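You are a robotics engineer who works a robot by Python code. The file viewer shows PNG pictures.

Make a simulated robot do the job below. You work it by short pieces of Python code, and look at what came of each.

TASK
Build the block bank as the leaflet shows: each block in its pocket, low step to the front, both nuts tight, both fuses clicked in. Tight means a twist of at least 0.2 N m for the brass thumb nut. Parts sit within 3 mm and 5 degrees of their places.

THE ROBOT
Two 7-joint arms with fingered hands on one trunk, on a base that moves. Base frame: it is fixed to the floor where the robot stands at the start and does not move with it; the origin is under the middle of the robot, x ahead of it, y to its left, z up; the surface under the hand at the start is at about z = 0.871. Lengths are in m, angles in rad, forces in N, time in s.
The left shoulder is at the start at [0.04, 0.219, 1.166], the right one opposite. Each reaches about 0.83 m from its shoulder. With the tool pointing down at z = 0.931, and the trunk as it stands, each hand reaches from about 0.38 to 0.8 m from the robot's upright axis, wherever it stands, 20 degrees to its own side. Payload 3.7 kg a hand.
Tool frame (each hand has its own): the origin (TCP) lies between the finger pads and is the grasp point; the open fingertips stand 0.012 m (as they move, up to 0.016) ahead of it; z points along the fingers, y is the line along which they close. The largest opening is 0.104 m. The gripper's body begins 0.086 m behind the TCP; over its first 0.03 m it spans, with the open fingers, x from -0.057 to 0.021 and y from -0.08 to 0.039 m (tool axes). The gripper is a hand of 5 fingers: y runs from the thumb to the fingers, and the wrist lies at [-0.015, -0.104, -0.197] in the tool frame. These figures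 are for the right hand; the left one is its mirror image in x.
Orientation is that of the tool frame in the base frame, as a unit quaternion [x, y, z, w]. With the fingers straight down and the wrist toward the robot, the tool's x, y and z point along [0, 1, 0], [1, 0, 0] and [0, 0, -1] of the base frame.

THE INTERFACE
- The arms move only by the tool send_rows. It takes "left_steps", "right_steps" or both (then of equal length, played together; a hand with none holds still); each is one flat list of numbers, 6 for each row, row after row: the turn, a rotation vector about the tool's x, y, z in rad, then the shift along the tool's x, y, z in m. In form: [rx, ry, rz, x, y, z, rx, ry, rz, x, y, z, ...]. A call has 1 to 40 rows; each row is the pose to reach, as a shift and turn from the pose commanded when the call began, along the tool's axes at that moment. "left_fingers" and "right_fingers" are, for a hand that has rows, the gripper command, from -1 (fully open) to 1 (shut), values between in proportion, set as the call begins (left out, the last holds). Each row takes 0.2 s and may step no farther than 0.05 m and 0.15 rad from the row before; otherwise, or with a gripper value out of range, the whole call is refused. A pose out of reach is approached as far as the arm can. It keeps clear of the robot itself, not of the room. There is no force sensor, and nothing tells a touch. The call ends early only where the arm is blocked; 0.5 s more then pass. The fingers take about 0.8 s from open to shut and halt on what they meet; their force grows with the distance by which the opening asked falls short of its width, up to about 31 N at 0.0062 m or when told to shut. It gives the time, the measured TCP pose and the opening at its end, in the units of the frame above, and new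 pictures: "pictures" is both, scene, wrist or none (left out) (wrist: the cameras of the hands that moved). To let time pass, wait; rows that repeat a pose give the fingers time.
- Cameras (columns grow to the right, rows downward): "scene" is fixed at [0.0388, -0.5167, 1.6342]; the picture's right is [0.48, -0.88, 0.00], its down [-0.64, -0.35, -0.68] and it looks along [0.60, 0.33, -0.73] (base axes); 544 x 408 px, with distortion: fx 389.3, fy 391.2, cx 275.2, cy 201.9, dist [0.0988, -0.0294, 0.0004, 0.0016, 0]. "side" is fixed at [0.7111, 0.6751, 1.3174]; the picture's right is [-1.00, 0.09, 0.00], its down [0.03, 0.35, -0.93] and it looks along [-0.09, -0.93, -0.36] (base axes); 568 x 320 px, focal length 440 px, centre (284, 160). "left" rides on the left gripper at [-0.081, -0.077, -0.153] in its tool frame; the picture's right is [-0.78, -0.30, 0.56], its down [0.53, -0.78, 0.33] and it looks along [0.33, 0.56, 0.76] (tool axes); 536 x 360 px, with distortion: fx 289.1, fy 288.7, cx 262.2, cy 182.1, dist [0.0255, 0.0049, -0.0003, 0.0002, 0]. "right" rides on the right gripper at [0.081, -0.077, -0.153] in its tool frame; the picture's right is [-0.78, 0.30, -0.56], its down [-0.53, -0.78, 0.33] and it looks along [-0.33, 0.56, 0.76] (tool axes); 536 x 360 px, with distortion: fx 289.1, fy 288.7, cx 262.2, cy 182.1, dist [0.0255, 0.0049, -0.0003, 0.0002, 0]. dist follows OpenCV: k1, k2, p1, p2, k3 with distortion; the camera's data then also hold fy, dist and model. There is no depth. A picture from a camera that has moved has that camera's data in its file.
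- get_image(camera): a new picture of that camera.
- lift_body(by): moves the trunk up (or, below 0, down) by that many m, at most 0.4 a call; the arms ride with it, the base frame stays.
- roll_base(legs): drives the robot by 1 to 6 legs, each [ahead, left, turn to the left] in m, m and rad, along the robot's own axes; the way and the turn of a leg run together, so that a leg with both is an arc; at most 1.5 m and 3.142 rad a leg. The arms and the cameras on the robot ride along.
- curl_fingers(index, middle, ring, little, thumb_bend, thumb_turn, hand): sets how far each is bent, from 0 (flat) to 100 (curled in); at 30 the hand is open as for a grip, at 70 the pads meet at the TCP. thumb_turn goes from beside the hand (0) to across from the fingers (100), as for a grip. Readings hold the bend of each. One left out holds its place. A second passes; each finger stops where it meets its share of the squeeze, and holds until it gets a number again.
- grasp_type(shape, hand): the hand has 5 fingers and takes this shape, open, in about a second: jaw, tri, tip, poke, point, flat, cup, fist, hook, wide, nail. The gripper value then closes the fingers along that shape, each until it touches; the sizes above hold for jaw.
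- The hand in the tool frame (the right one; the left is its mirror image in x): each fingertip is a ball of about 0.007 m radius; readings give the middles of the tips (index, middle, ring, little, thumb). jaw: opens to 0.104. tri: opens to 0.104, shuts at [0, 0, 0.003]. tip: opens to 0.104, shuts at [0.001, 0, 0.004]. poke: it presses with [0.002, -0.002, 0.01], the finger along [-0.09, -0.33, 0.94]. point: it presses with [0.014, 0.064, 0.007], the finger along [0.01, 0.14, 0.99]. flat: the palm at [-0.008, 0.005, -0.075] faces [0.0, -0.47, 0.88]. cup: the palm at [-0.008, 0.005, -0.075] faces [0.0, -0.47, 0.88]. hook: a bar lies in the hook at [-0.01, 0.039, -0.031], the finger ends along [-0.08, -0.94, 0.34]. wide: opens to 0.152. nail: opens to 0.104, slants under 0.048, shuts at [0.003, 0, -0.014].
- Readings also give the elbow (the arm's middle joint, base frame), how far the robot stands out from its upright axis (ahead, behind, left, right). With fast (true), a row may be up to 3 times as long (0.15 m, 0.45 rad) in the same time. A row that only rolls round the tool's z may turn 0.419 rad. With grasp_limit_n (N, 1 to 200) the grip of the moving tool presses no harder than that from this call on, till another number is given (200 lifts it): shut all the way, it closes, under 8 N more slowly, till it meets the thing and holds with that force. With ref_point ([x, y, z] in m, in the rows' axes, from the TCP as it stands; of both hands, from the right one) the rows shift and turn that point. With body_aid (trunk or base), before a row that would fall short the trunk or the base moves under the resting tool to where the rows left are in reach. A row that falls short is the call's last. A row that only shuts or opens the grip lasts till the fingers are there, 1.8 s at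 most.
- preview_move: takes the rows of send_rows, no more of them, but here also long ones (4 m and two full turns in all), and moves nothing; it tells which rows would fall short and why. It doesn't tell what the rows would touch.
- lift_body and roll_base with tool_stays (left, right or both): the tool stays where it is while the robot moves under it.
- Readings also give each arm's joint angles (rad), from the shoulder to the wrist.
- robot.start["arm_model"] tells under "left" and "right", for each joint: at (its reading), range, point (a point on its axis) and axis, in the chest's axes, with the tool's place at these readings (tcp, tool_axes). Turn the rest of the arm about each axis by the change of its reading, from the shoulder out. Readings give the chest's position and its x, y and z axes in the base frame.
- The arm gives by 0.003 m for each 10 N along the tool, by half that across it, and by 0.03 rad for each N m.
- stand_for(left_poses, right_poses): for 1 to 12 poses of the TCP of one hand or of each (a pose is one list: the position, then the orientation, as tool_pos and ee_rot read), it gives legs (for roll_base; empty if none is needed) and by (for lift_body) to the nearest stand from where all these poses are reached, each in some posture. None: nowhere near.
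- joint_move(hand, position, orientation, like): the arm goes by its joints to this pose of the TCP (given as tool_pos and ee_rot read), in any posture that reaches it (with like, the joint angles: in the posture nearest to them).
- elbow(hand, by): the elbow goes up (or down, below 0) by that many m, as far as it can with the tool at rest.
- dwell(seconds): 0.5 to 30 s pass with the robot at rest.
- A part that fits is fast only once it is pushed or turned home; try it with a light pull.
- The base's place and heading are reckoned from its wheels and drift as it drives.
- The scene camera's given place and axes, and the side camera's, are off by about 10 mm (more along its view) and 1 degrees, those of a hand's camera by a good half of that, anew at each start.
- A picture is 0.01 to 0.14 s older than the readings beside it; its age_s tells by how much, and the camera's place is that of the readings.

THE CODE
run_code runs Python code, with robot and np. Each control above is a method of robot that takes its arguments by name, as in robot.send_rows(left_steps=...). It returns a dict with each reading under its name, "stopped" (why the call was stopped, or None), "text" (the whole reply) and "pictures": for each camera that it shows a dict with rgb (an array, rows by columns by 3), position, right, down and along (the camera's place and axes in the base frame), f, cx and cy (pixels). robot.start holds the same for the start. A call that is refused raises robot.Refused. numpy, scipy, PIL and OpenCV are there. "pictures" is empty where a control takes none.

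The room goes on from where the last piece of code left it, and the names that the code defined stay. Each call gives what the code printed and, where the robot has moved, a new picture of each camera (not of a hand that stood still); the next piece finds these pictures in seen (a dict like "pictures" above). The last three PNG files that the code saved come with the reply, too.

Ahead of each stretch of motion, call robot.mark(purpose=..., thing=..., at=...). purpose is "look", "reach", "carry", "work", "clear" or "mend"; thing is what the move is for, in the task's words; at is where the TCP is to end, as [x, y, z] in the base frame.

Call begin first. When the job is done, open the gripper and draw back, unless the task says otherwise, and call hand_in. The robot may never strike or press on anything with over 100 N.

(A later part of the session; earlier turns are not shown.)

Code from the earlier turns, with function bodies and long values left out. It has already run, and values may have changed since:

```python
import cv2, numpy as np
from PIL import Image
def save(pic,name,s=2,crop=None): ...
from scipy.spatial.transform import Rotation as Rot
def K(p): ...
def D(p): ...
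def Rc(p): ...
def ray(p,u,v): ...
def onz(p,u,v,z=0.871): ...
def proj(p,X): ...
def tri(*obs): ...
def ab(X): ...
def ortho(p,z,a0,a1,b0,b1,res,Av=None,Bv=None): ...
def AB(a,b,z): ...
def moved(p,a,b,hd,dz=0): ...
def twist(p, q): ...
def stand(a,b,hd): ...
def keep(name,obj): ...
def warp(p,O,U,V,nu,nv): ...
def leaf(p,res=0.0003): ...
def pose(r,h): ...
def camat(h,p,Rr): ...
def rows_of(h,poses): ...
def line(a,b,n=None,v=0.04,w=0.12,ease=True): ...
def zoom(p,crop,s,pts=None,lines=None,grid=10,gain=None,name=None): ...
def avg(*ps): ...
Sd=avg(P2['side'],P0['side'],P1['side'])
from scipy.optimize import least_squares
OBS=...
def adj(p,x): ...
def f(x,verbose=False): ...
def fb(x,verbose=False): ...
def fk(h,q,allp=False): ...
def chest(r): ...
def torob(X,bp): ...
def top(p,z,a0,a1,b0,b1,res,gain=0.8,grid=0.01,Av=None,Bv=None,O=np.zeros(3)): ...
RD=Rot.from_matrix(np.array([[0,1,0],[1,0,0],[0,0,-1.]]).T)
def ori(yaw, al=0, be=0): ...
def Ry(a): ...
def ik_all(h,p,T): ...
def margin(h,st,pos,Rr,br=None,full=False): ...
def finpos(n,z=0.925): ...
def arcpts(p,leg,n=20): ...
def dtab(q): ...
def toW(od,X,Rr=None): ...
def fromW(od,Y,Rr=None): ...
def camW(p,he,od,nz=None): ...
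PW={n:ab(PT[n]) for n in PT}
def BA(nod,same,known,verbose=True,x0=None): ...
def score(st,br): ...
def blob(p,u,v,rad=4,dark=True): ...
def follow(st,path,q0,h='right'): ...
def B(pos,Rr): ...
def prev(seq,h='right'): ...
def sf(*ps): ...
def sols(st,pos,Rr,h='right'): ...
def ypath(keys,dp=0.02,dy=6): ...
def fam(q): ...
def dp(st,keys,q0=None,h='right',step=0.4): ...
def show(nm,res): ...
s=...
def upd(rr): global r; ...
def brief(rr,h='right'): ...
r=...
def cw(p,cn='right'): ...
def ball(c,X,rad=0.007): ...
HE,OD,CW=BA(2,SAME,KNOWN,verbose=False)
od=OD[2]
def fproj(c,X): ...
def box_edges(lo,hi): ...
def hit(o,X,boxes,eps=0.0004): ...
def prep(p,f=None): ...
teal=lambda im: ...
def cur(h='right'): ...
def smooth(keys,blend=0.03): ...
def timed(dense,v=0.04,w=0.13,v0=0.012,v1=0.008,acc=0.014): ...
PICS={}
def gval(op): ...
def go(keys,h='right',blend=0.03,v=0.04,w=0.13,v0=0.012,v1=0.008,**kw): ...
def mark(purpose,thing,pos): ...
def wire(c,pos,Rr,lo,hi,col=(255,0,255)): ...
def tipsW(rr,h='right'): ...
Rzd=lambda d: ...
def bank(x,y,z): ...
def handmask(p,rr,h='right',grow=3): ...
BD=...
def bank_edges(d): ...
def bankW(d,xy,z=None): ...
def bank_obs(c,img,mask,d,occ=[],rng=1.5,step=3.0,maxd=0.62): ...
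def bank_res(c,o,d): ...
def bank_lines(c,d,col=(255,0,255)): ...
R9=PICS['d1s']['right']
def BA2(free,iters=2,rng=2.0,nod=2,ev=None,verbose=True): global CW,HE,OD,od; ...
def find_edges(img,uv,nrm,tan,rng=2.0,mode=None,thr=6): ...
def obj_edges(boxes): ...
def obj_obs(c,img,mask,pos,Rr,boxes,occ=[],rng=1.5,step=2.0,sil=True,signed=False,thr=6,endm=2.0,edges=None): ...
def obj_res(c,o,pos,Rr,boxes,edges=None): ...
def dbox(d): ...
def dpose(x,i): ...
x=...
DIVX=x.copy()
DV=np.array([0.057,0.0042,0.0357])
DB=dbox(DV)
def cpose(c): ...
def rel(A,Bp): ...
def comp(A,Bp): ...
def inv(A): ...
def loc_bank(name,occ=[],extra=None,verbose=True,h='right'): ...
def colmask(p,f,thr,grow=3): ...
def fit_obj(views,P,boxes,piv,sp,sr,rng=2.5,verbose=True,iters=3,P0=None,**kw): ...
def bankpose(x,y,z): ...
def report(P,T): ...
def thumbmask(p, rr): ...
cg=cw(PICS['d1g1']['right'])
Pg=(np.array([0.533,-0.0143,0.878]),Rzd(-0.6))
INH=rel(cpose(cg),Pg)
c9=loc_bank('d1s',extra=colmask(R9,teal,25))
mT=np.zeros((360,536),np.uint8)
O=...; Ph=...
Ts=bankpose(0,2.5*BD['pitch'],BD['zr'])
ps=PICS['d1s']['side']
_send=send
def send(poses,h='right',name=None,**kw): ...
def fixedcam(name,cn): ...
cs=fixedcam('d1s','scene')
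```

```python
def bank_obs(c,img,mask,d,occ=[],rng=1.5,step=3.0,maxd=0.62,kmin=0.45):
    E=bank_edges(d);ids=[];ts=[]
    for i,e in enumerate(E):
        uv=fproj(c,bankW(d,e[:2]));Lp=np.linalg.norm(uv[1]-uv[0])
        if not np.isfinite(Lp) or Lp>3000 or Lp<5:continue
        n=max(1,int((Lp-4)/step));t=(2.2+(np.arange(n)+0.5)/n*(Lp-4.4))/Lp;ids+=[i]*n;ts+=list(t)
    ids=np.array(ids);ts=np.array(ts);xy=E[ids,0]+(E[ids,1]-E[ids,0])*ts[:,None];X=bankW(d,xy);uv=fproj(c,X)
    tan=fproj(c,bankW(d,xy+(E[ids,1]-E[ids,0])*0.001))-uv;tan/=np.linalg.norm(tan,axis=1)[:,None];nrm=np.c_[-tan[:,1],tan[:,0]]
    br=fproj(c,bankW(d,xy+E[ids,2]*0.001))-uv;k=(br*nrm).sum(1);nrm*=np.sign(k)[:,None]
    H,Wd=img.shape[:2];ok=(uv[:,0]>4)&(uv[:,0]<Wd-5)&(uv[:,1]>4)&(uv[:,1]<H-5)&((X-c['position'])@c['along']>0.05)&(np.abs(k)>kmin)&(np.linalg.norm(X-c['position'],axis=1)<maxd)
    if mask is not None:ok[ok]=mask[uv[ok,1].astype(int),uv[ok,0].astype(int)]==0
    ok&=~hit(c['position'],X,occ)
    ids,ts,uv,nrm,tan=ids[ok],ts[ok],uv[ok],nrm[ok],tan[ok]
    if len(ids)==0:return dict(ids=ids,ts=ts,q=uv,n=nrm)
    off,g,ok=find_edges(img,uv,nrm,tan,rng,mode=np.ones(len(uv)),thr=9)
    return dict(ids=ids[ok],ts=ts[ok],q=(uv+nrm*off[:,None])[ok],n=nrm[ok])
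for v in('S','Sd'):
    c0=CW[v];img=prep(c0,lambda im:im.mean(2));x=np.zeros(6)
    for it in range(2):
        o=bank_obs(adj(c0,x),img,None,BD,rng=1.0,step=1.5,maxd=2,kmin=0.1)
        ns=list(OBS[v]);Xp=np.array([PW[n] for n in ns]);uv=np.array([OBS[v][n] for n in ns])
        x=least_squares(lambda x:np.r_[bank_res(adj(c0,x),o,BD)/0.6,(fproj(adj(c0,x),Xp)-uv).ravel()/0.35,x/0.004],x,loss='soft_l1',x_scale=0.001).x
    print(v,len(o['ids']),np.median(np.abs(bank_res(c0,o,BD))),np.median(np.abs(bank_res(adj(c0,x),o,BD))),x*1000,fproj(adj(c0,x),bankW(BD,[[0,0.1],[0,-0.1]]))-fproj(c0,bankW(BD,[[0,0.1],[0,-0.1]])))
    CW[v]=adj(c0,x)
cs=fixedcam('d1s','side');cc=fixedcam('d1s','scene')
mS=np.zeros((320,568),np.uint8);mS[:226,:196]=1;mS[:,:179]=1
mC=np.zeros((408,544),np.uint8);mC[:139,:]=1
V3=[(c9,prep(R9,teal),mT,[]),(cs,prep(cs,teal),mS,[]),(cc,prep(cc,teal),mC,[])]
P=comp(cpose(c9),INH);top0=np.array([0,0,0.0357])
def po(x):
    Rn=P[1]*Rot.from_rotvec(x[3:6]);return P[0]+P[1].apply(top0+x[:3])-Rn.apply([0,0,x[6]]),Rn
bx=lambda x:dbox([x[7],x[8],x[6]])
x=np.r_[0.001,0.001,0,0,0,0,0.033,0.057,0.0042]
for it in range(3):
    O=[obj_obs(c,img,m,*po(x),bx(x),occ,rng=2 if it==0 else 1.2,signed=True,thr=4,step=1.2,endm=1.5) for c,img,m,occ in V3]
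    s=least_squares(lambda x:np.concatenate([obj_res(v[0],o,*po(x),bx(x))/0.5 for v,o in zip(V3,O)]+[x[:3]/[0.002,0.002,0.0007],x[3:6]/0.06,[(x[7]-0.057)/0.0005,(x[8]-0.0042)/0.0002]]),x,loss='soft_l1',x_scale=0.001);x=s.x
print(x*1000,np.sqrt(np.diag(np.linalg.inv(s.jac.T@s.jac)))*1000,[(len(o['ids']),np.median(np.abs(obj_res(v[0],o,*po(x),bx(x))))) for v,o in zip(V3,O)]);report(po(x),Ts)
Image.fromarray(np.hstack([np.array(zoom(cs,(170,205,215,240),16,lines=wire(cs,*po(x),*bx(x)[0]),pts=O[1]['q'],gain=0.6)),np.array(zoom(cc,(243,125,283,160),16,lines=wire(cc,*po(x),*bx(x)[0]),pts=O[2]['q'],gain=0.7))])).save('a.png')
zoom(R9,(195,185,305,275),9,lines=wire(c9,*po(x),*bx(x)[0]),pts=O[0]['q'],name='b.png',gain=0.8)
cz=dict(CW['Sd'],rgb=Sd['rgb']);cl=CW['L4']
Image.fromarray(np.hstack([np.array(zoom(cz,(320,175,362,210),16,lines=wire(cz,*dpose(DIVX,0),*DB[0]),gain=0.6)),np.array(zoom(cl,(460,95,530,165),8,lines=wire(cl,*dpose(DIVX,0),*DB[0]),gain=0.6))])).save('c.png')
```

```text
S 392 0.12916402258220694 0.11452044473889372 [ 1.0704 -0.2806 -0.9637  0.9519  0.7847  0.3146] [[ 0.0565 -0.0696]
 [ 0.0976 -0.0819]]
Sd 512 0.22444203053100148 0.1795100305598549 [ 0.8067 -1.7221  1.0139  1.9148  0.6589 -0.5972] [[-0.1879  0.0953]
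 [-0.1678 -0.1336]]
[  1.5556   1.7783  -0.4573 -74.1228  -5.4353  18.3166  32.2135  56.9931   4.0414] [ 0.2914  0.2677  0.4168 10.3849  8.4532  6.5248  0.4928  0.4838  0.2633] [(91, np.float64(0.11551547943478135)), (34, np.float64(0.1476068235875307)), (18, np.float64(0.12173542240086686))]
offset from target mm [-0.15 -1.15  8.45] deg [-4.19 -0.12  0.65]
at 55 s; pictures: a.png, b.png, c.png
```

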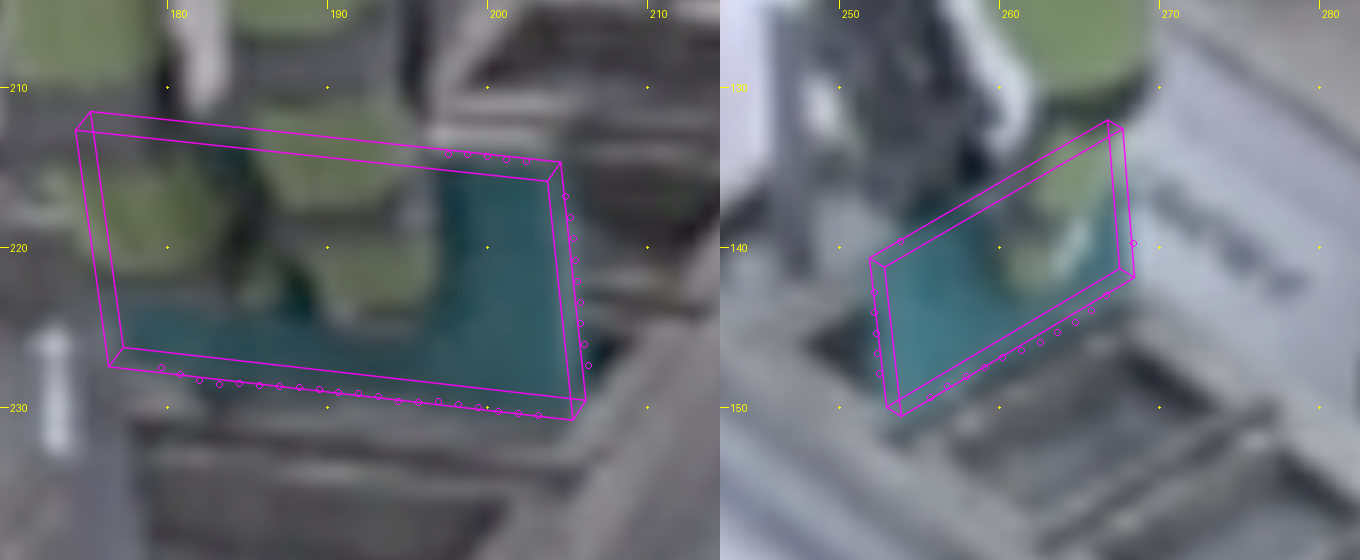

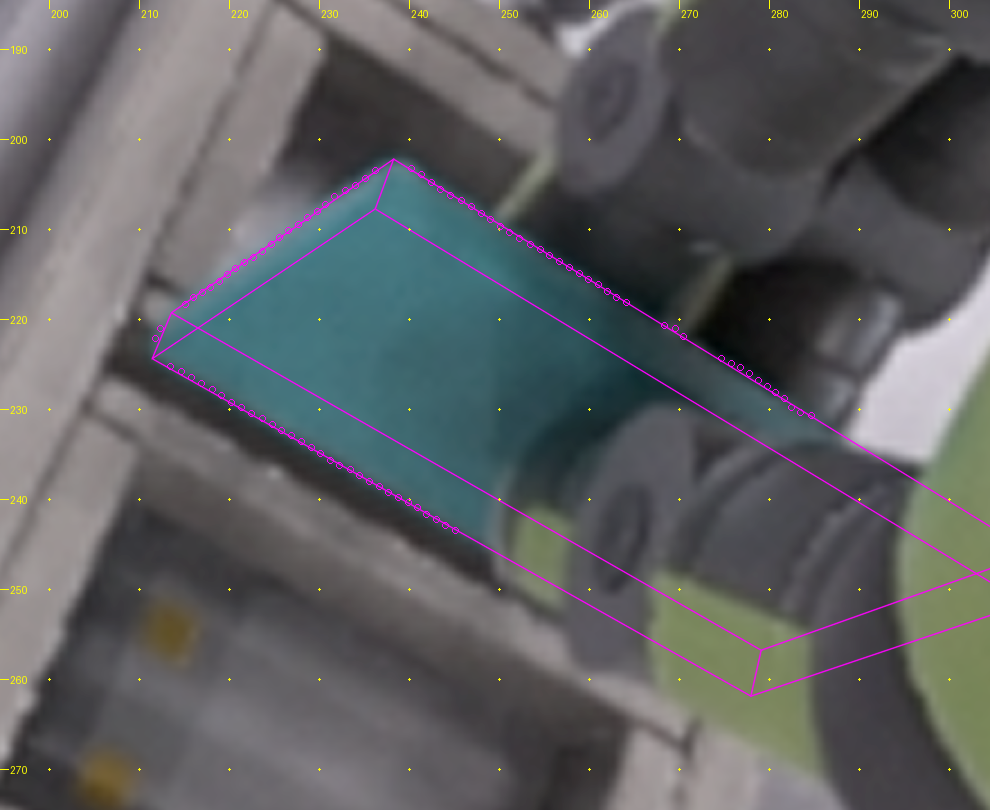

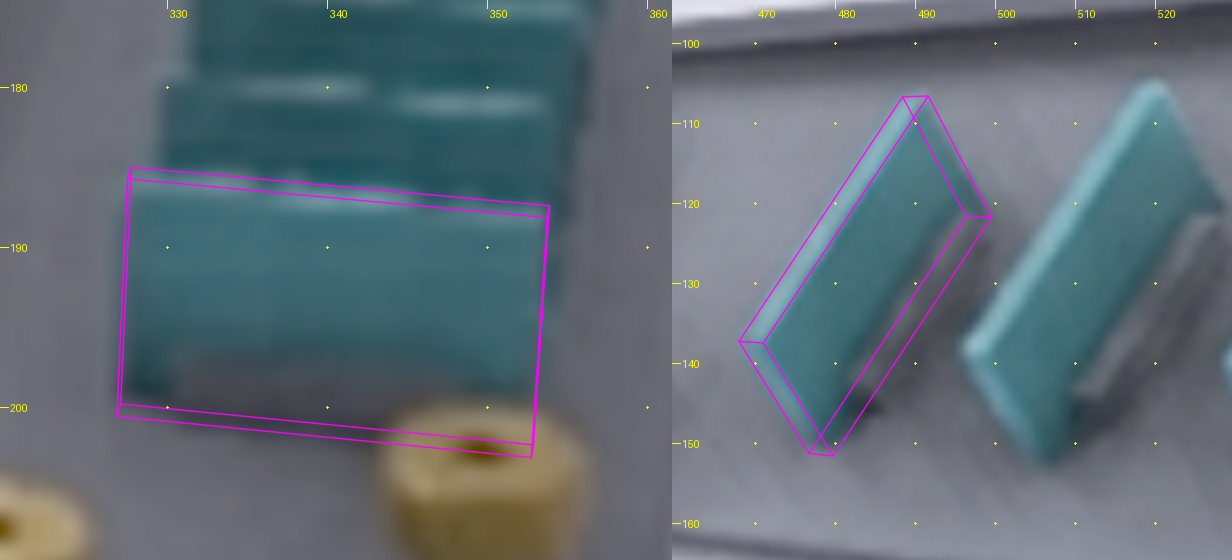

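```python
Ph=po(x);DV=np.array([0.057,0.004,x[6]]);DB=dbox(DV);INH=rel(cpose(c9),Ph)
def tool_for(Pnow,Pwant,toolnow=None):
    T=cur() if toolnow is None else toolnow
    return comp(comp(Pwant,inv(Pnow)),T)
def up(P,dz): return (P[0]+[0,0,dz],P[1])
def div_fit(name,Ts,INH,sp=(0.001,0.001,0.0007),sr=(3,2,2),draw=True,inrim=False):
    p=PICS[name]['right'];c=loc_bank(name,extra=colmask(p,teal,25));cs=fixedcam(name,'side');cc=fixedcam(name,'scene')
    P=comp(cpose(c),INH);tw=tipsW(PICS[name]['r']);pT,RT=toW(od,*pose(PICS[name]['r'],'right'))
    def fm(cam,shape,idx):
        m=np.zeros(shape,np.uint8)
        for i in idx:
            q=fproj(cam,np.array([tw[i],tw[i]+RT.apply([0,0.022*(1 if i<4 else -1),-0.035])]));rad=0.0095*cam['f']/np.linalg.norm(tw[i]-cam['position'])+1
            cv2.line(m,tuple(np.round(q[0]).astype(int).tolist()),tuple(np.round(q[1]).astype(int).tolist()),1,int(2*rad))
        return m
    occ=[(*bankpose(0,0,0),[-0.037,-0.179,0.87],[0.037,0.179,BD['zr']])]+[(*bankpose(0,s*0.16,0),[-0.004,-0.004,0.88],[0.004,0.004,0.946]) for s in(-1,1)]+[(*Q,*DB[0]) for Q in PLACED]
    V=[(c,prep(p,teal),mT,occ),(cs,prep(cs,teal),fm(cs,(320,568),[0,1]),occ),(cc,prep(cc,teal),fm(cc,(408,544),[4]),occ)]
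    Ph,O=fit_obj(V,P,DB,[0,0,0.022],sp,sr,rng=2.0,signed=True,thr=4,step=1.2,endm=1.5)
    report(Ph,Ts)
    if draw:
        ims=[]
        for (cam,_,_,_),o,hw,s in zip(V,O,(55,22,22),(6,15,15)):
            u,v=fproj(cam,np.array([Ph[0]+[0,0,0.015]]))[0].astype(int)
            ims.append(np.array(zoom(cam,(u-hw,v-hw,u+hw,v+hw),s,lines=wire(cam,*Ph,*DB[0]),pts=o['q'],gain=0.7,grid=0)))
        Image.fromarray(np.hstack(ims)).save('a.png')
    return Ph,rel(cpose(c),Ph)
PLACED=[]
go([tool_for(Ph,up(Ts,0.002))],v=0.006,w=0.04,name='d1a')
Ph,INH=div_fit('d1a',Ts,INH)
```

```text
t 56.0 rows 2 W [0.7885 0.206  0.9238] err mm [0.4 0.2 0.2] deg [-0.17  0.14 -0.09] gap 0.0006 q [2.115, 0.716, 2.157, 1.232, 1.396, 1.311, 0.911] chest 1.1645
bank fit 200 mad 0.14 corr mm/mrad [ 0.18 -0.08  0.77 -0.67 -0.44  2.21]
obj fit [93, 34, 15] mad [0.13, 0.18, 0.21] d mm [ 0.37  0.25 -0.47] deg [-0.2   0.31  0.4 ] sd [0.1  0.13 0.18] [0.19 0.4  0.34]
offset from target mm [ 1.33 -1.11  2.74] deg [-0.46  0.05  0.41]
at 56 s; pictures: scene, right, side, a.png
```

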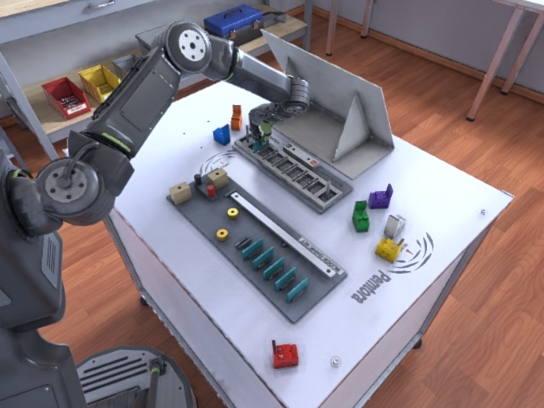

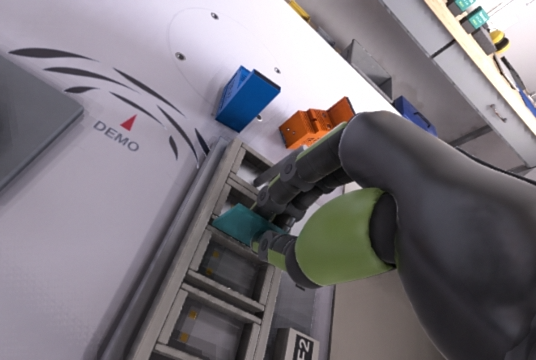

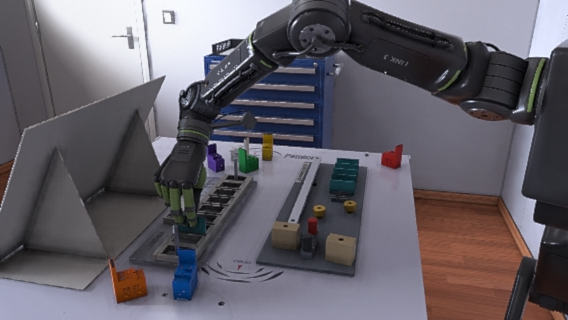

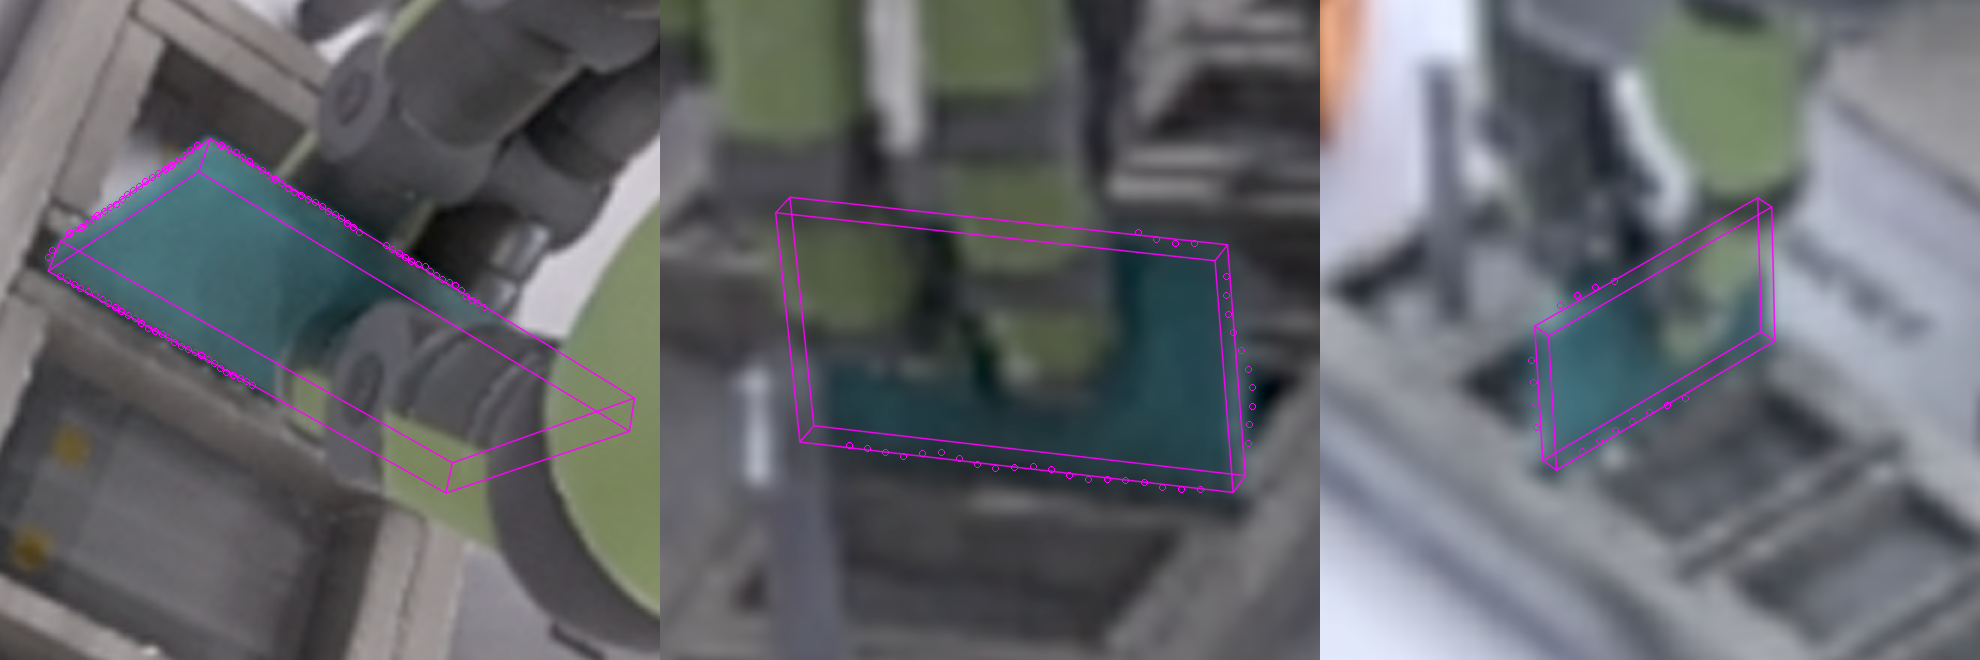

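```python
go([tool_for(Ph,up(Ts,0.0012))],v=0.006,w=0.04,name='d1b')
Ph,INH=div_fit('d1b',Ts,INH)
for n in('d1s','d1a','d1b'):
    pT,RT=toW(od,*pose(PICS[n]['r'],'right'));c=camW(PICS[n]['right'],np.zeros(6),od);print(RT.inv().apply(c['position']-pT),rel(PICS[n]['cmd'],cpose(c))[0],np.degrees(rel(PICS[n]['cmd'],cpose(c))[1].as_rotvec()))
```

```text
t 56.8 rows 1 W [0.7845 0.206  0.9228] err mm [-2.3 -0.7  0.8] deg [ 0.07  0.19 -0.14] gap 0.0006 q [2.119, 0.719, 2.162, 1.246, 1.405, 1.306, 0.902] chest 1.1645
bank fit 183 mad 0.16 corr mm/mrad [ 0.21 -0.26  0.09 -0.18  0.4   0.17]
obj fit [96, 34, 16] mad [0.1, 0.2, 0.24] d mm [-0.13 -0.36  0.63] deg [-0.04 -0.34  0.07] sd [0.1  0.12 0.17] [0.19 0.37 0.32]
offset from target mm [-1.    0.38  1.4 ] deg [ 0.22 -0.15 -0.19]
[ 0.0805 -0.0779 -0.1532] [ 0.0809 -0.0794 -0.1523] [-38.1294  38.6327 143.7088]
[ 0.0814 -0.079  -0.1523] [ 0.0807 -0.0782 -0.1529] [-38.4445  38.2796 143.708 ]
[ 0.0796 -0.0771 -0.152 ] [ 0.0816 -0.0777 -0.153 ] [-38.4423  38.6012 143.8742]
at 57 s; pictures: scene, side, a.png
```

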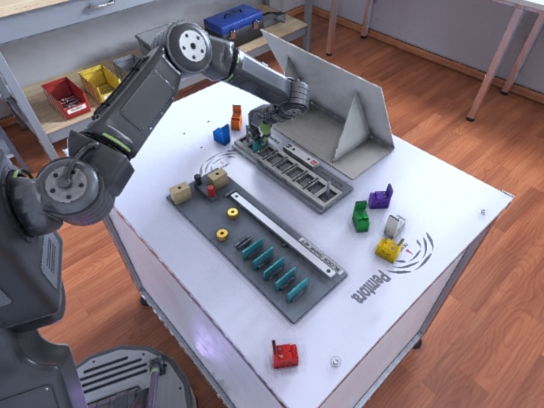

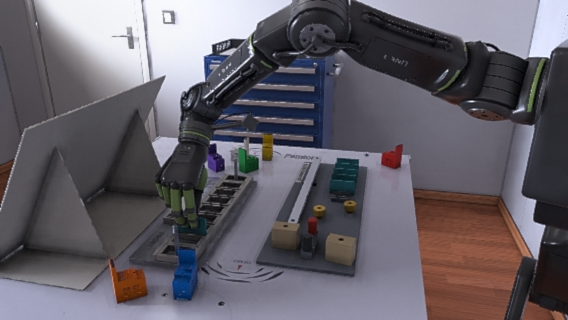

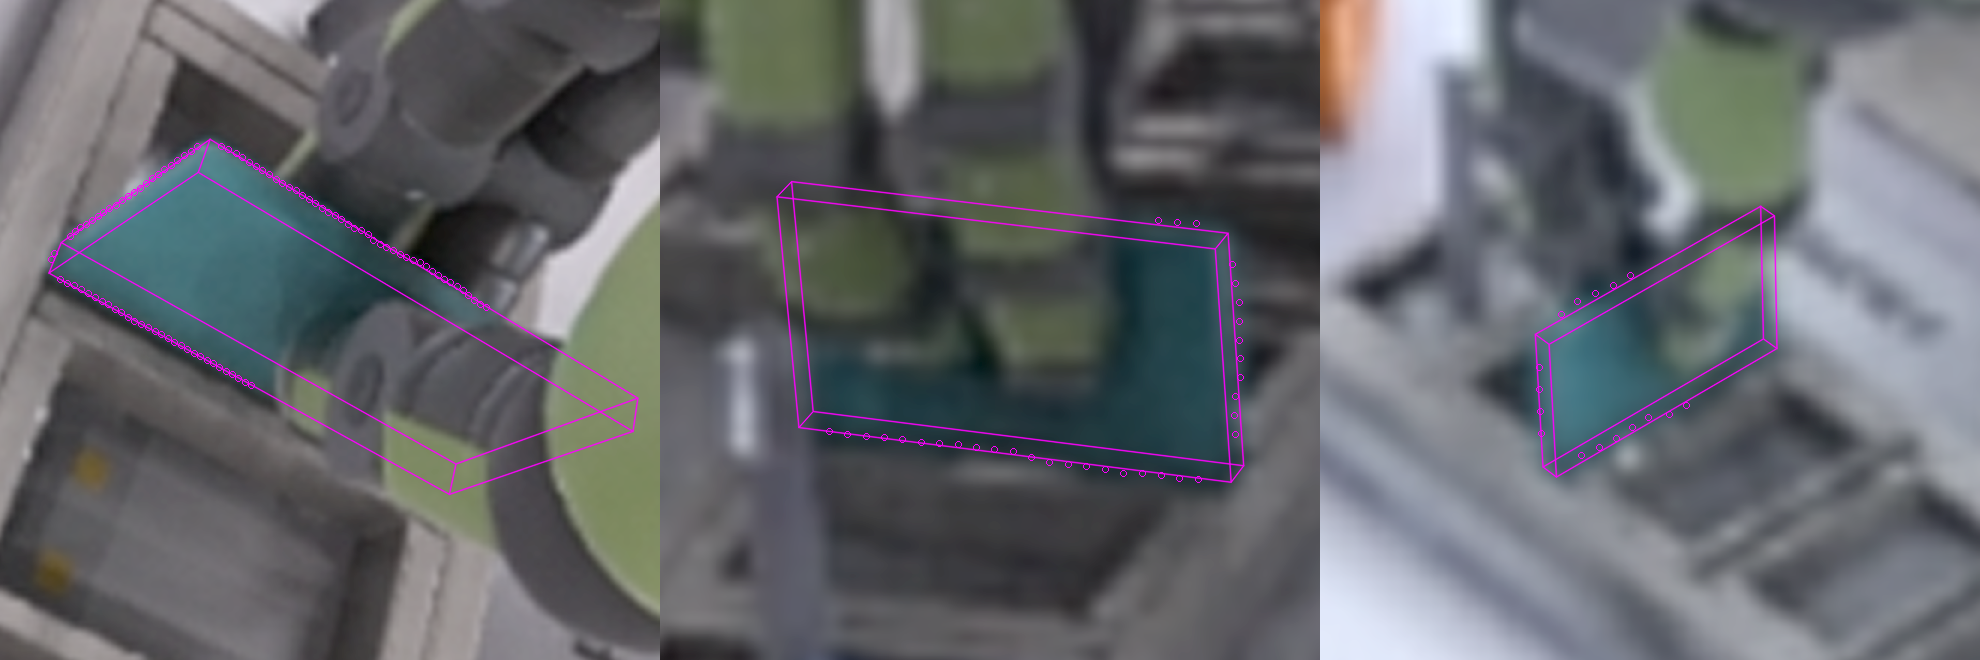

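```python
def snap(name,h='right'):
    o=robot.get_image(camera=h);P_={h:o['pictures'][h]}
    for cn in('side','scene'):P_[cn]=robot.get_image(camera=cn)['pictures'][cn]
    rr={k:v for k,v in r.items() if k!='pictures'};rr.update({k:v for k,v in o.items() if k not in('pictures',)})
    PICS[name]=dict(P_,r=rr,cmd=cur(h),od=od.copy());return o
o=snap('d1c');print(o['text'][:300])
Ph,INH=div_fit('d1c',Ts,INH)
for n in('d1b','d1c'):
    c=camW(PICS[n]['right'],np.zeros(6),od);print(PICS[n]['right']['age_s'],rel(PICS[n]['cmd'],cpose(c))[0],np.degrees(rel(PICS[n]['cmd'],cpose(c))[1].as_rotvec()))
```

```text
taken
bank fit 186 mad 0.16 corr mm/mrad [ 0.19 -0.26  0.15 -0.24  0.45  0.15]
obj fit [95, 34, 16] mad [0.1, 0.11, 0.23] d mm [-0.07  0.03  0.02] deg [0.07 0.17 0.19] sd [0.1  0.12 0.17] [0.19 0.37 0.32]
offset from target mm [-1.16  0.43  1.47] deg [ 0.29  0.02 -0.01]
0.111 [ 0.0816 -0.0777 -0.153 ] [-38.4423  38.6012 143.8742]
0.111 [ 0.0816 -0.0777 -0.153 ] [-38.4423  38.6012 143.8742]
at 57 s; pictures: a.png
```

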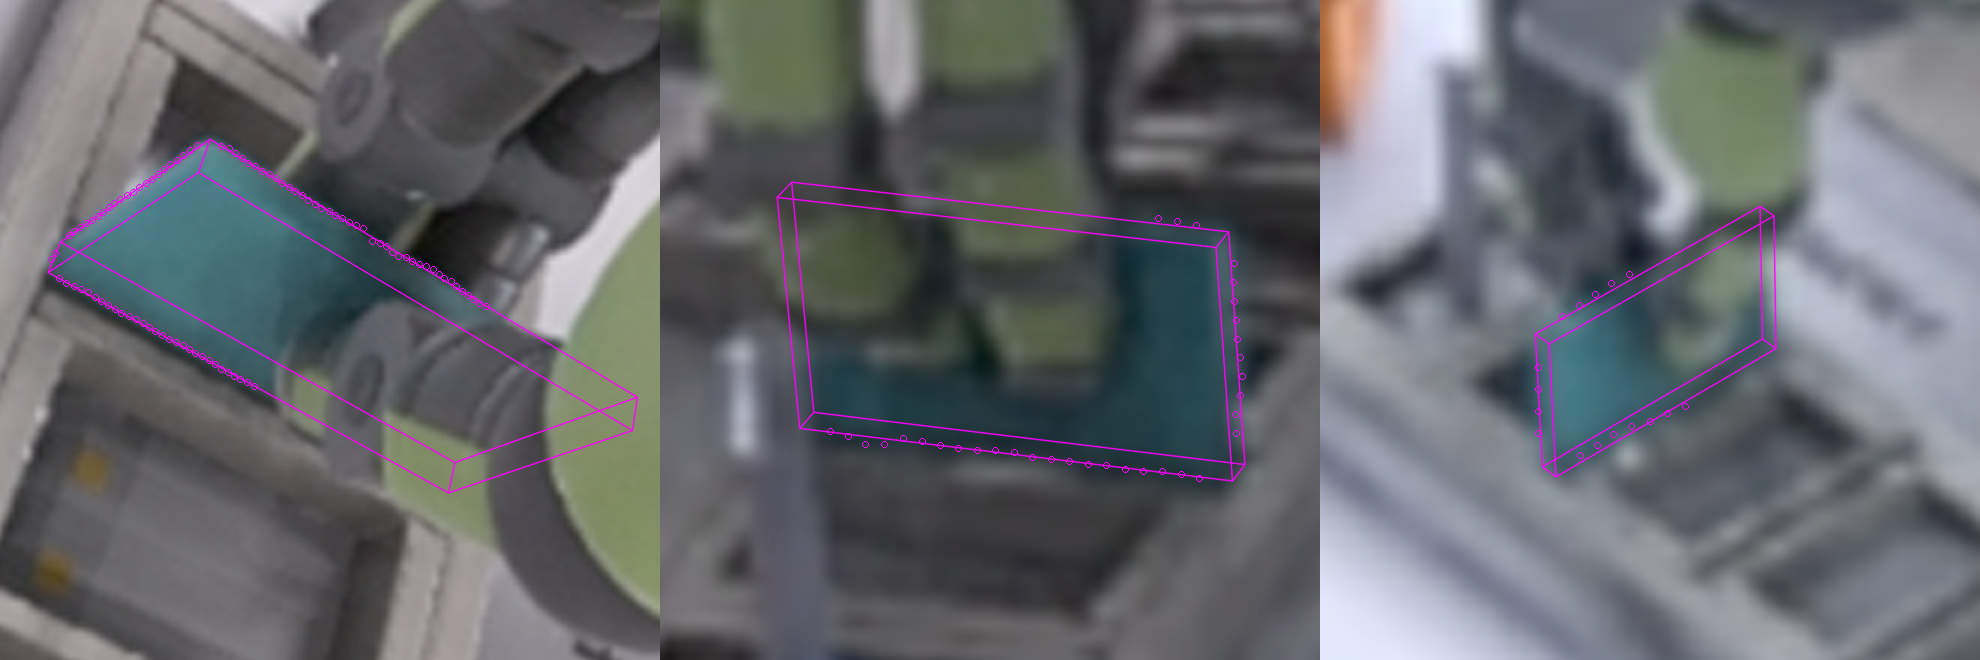

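```python
p0,R0_=cur()
send([(p0+[0.0008,-0.00015,-0.0008],R0_),(p0+[0.0008,-0.00015,-0.0025],R0_),(p0+[0.0008,-0.00015,-0.005],R0_)],name='d1d')
Ph,INH2=div_fit('d1d',Ts,INH)
```

```text
t 57.7 rows 3 W [0.7867 0.2054 0.9173] err mm [-0.8 -1.1  0.3] deg [-0.04  0.17 -0.03] gap 0.0006 q [2.103, 0.728, 2.175, 1.23, 1.407, 1.302, 0.904] chest 1.1645
bank fit 190 mad 0.15 corr mm/mrad [ 0.27 -1.59 -0.49 -0.83  0.59  0.38]
obj fit [62, 13, 10] mad [0.09, 0.23, 0.19] d mm [-0.19 -0.37  0.46] deg [-1.73  0.23  0.47] sd [0.15 0.26 0.49] [1.2  0.72 0.57]
offset from target mm [ 0.04 -0.12 -2.41] deg [-1.44  0.19  0.49]
at 58 s; pictures: scene, right, side, a.png
```

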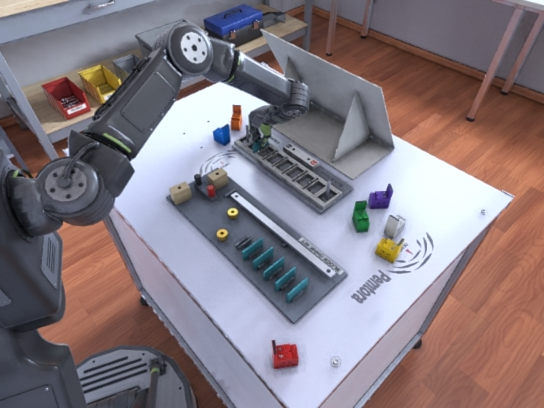

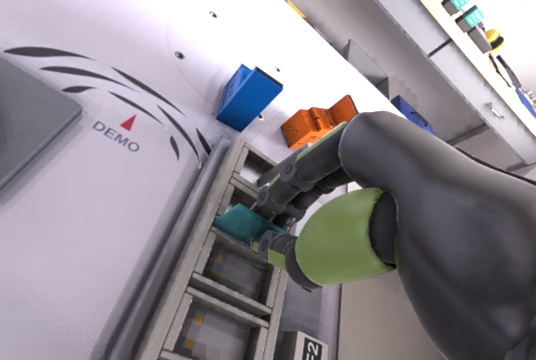

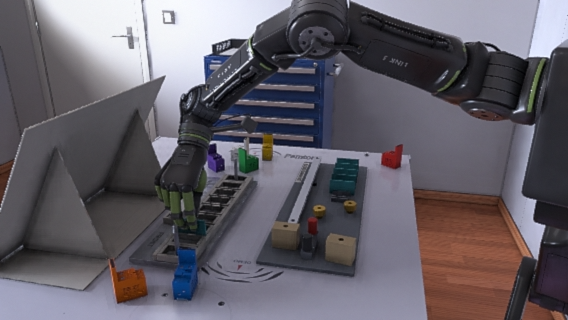

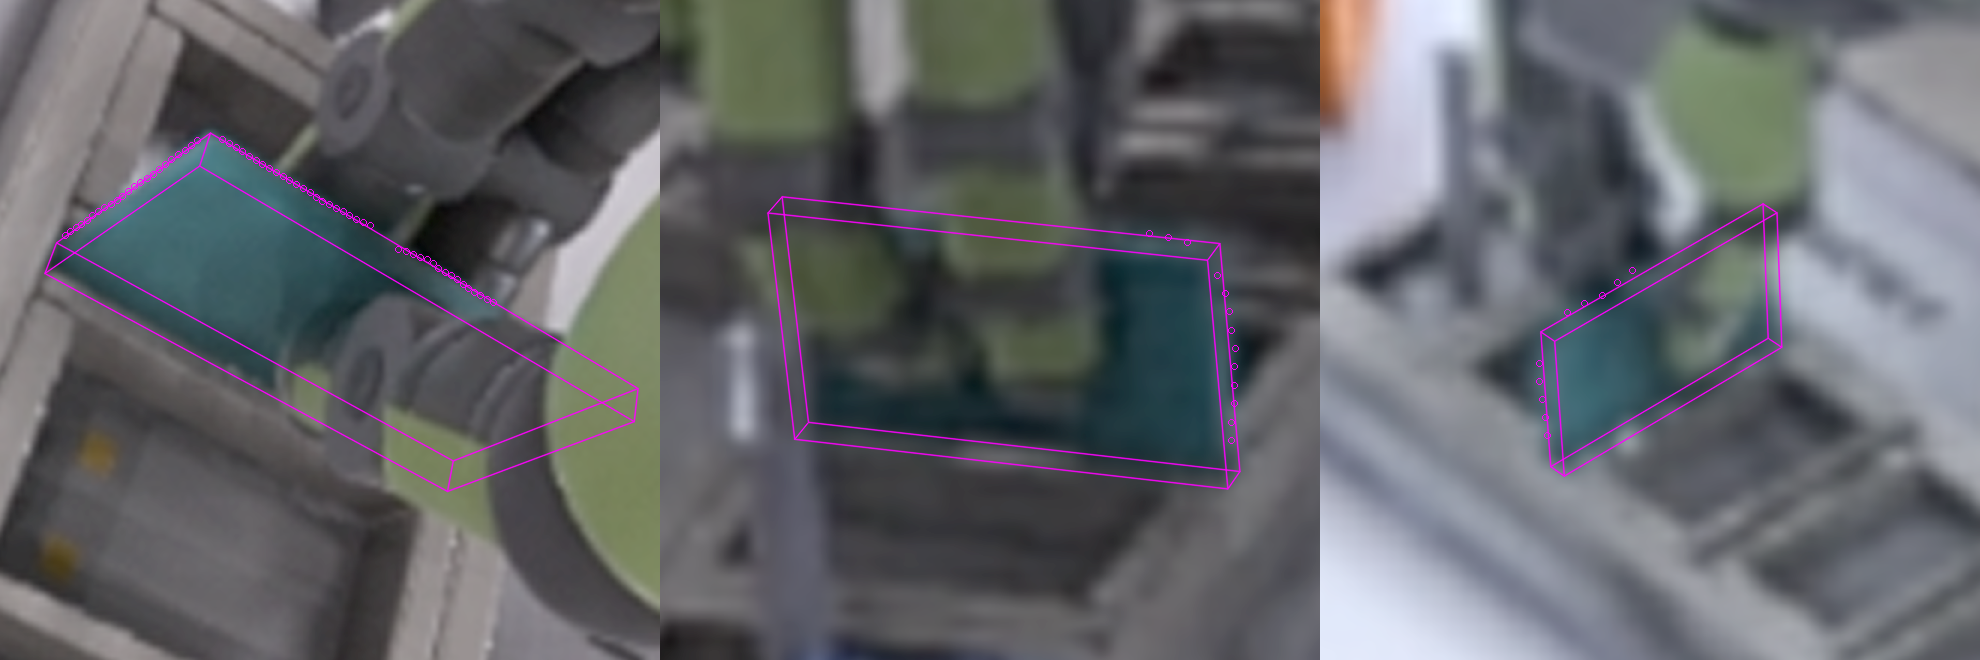

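```python
p0,R0_=cur()
send([(p0+[0,0,-0.004],R0_),(p0+[0,0,-0.0075],R0_),(p0+[0,0,-0.009],R0_)],name='d1e')
Ph,INH2=div_fit('d1e',Ts,INH,draw=False)
TD1=rel(dpose(DIVX,0)[:1]+(Rzd(-0.6),),toW(od,*fromW(PICS['d1g1']['od'],*PICS['d1g1']['cmd'])));print(TD1[0],toW(od,*fromW(PICS['d1g1']['od'],*PICS['d1g1']['cmd']))[0])
p0,R0_=cur()
mark('clear','first divider',p0+[0,0,0.035])
send([(p0,R0_)],fing=gval(0.015))
go([(p0+[0,0,0.035],R0_)],v0=0.01,v1=0.02,name='d1f')
p=PICS['d1f']['right'];c=loc_bank('d1f',extra=colmask(p,teal,25))
zoom(p,(160,180,320,330),7,name='a.png',gain=0.7,lines=wire(c,*up(Ts,-0.012),*DB[0]))
```

```text
t 58.5 rows 3 W [0.7859 0.2057 0.91  ] err mm [-1.6 -0.8  2. ] deg [-0.04  0.18 -0.15] gap 0.0006 q [2.086, 0.738, 2.194, 1.227, 1.415, 1.293, 0.892] chest 1.1642
bank fit 191 mad 0.15 corr mm/mrad [-0.27 -0.97  0.2  -0.06  1.12  0.93]
obj fit [56, 11, 8] mad [0.08, 0.33, 0.11] d mm [-0.08 -0.23  0.64] deg [-1.02 -0.18  0.27] sd [0.19 0.29 0.5 ] [1.63 0.94 0.7 ]
offset from target mm [  0.44  -0.07 -10.12] deg [-0.63 -0.28  0.27]
[-0.0005 -0.0022  0.029 ] [ 0.5323 -0.0157  0.907 ]
t 59.9 rows 1 W [0.7871 0.2067 0.9067] err mm [-0.5  0.1 -1.3] deg [-0.06  0.29 -0.14] gap 0.0149 q [2.082, 0.74, 2.196, 1.225, 1.415, 1.292, 0.89] chest 1.1641
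t 61.0 rows 3 W [0.7867 0.2053 0.9428] err mm [-0.9 -1.2 -0.2] deg [-0.06  0.29 -0.14] gap 0.0149 q [2.157, 0.696, 2.117, 1.251, 1.393, 1.333, 0.929] chest 1.1641
bank fit 181 mad 0.14 corr mm/mrad [-0.44 -0.18 -0.65 -0.28  1.2   0.2 ]
at 61 s; pictures: scene, right, side, a.png
```

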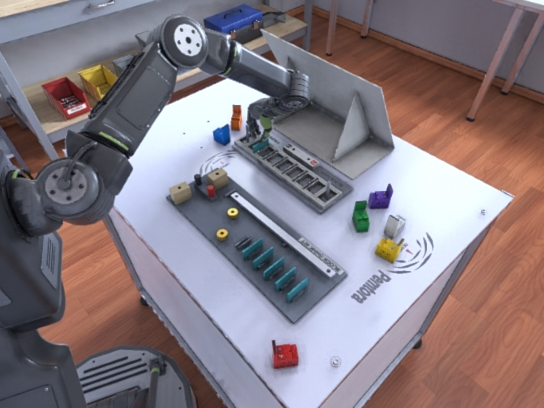

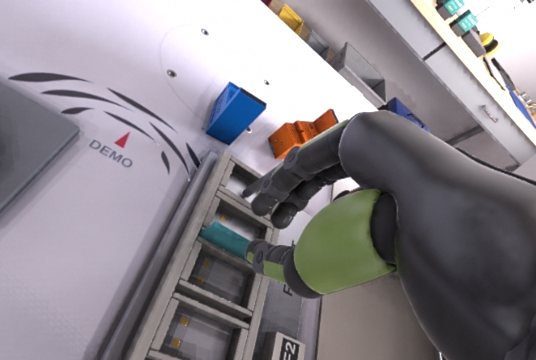

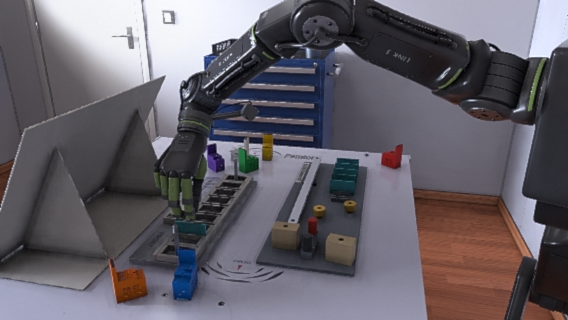

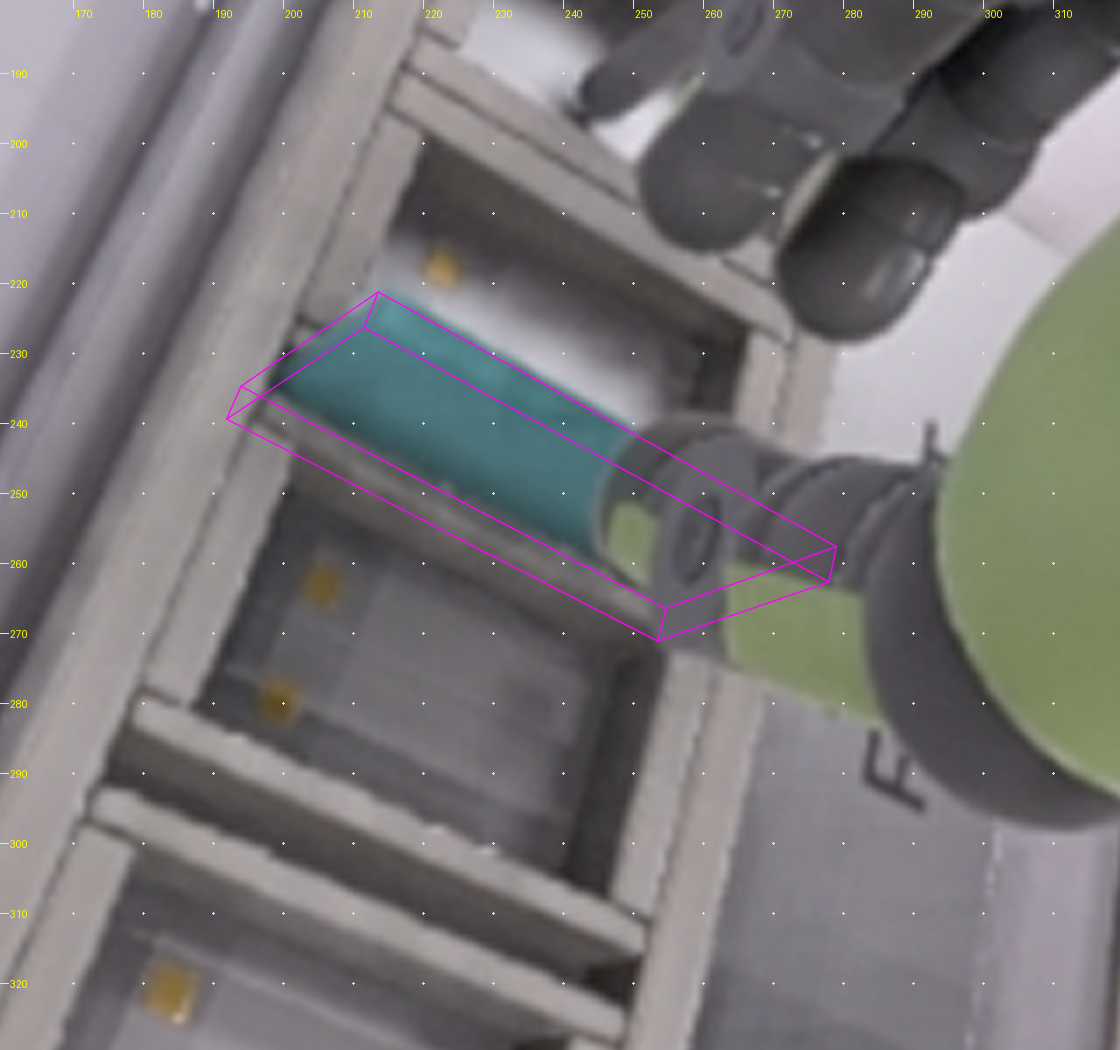

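```python
PLACED=[up(Ts,-0.012)]
INH0=INH  # divider in the camera frame, from the first one
def cam_in_tool(h='right'):
    acc=[rel(toW(od,*fromW(PICS[n]['od'],*PICS[n]['cmd'])),cpose(camW(PICS[n][h],HE[h],od))) for n in PICS if h in PICS[n]]
    return np.mean([a[0] for a in acc],0),Rot.concatenate([a[1] for a in acc]).mean()
CT=cam_in_tool();print(CT[0],comp(CT,INH0)[0],np.degrees((RD.inv()*Rzd(-90)*ori(90)*comp(CT,INH0)[1]).as_rotvec()))
ORD=['first','second','third','fourth','fifth','sixth']
def div_fetch(i):
    global Ts,Ph,INH
    P=dpose(DIVX,i);g=P[0]+P[1].apply([0,0,0.025]);g=np.array([g[0]-0.0003,g[1]-0.0012,0.907]);Rg=ori(89.5)
    nm=ORD[i]+' divider';p0,R0_=cur()
    mark('reach',nm,g)
    keys=([(p0+[0,0,0.945-p0[2]],R0_)] if p0[2]<0.94 else [])+[(g+[0,0,0.045],Rg),(g,Rg)]
    go(keys,blend=0.02,v0=0.015,fing=gval(0.016),name='d%dg0'%(i+1))
    send([cur()],fing=1,limit=15,name='d%dg1'%(i+1));print(r['right_fingertips'])
    Ts=bankpose(0,(2.5-i)*BD['pitch'],BD['zr'])
    T=comp(up(Ts,0.004),inv(comp(CT,INH0)))
    mark('carry',nm,T[0]-[0,0,0.016])
    go([(g+[0,0,0.043],Rg),(np.r_[T[0][:2],0.953],T[1]),T],blend=0.02,v0=0.008,v1=0.006,name='d%ds'%(i+1))
    Ph,INH=div_fit('d%ds'%(i+1),Ts,INH0,sp=(0.0015,0.001,0.0008),sr=(3,2,2))
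div_fetch(1)
```

```text
[ 0.0789 -0.0792 -0.1465] [-0.0008 -0.0008  0.0257] [  2.0336 179.7446   6.9   ]
t 64.0 rows 13 W [ 0.5296 -0.0531  0.9083] err mm [-2.7 -1.9  1.3] deg [ 0.07  0.36 -0.  ] gap 0.0158 q [2.512, 0.927, 1.412, 2.035, 1.194, 1.429, -0.12] chest 1.1654
t 65.1 rows 1 W [ 0.5304 -0.052   0.9081] err mm [-1.9 -0.8  1.1] deg [ 0.07  0.36 -0.11] gap 0.0001 q [2.512, 0.925, 1.414, 2.037, 1.194, 1.429, -0.12] chest 1.1654
[[0.0106, 0.0054, 0.0045], [-0.0087, 0.0059, 0.0042], [-0.0241, -0.0071, -0.0576], [-0.0362, -0.0079, -0.0647], [0.0003, -0.009, 0.0035]]
t 68.2 rows 13 W [0.7851 0.1652 0.9241] err mm [-1.6 -0.3 -0.3] deg [-0.01 -0.02 -0.25] gap 0.0001 q [2.162, 0.778, 2.1, 1.251, 1.37, 1.34, 0.855] chest 1.1641
bank fit 292 mad 0.11 corr mm/mrad [-0.5   0.09  0.65  0.15  0.17  0.08]
obj fit [80, 18, 15] mad [0.11, 0.15, 0.11] d mm [ 1.55 -1.23 -1.01] deg [ 0.05 -1.12 -1.02] sd [0.14 0.25 0.35] [0.22 0.48 0.47]
offset from target mm [ 1.35 -1.37  2.43] deg [-0.   -1.37 -1.21]
at 68 s; pictures: scene, right, side, a.png
```

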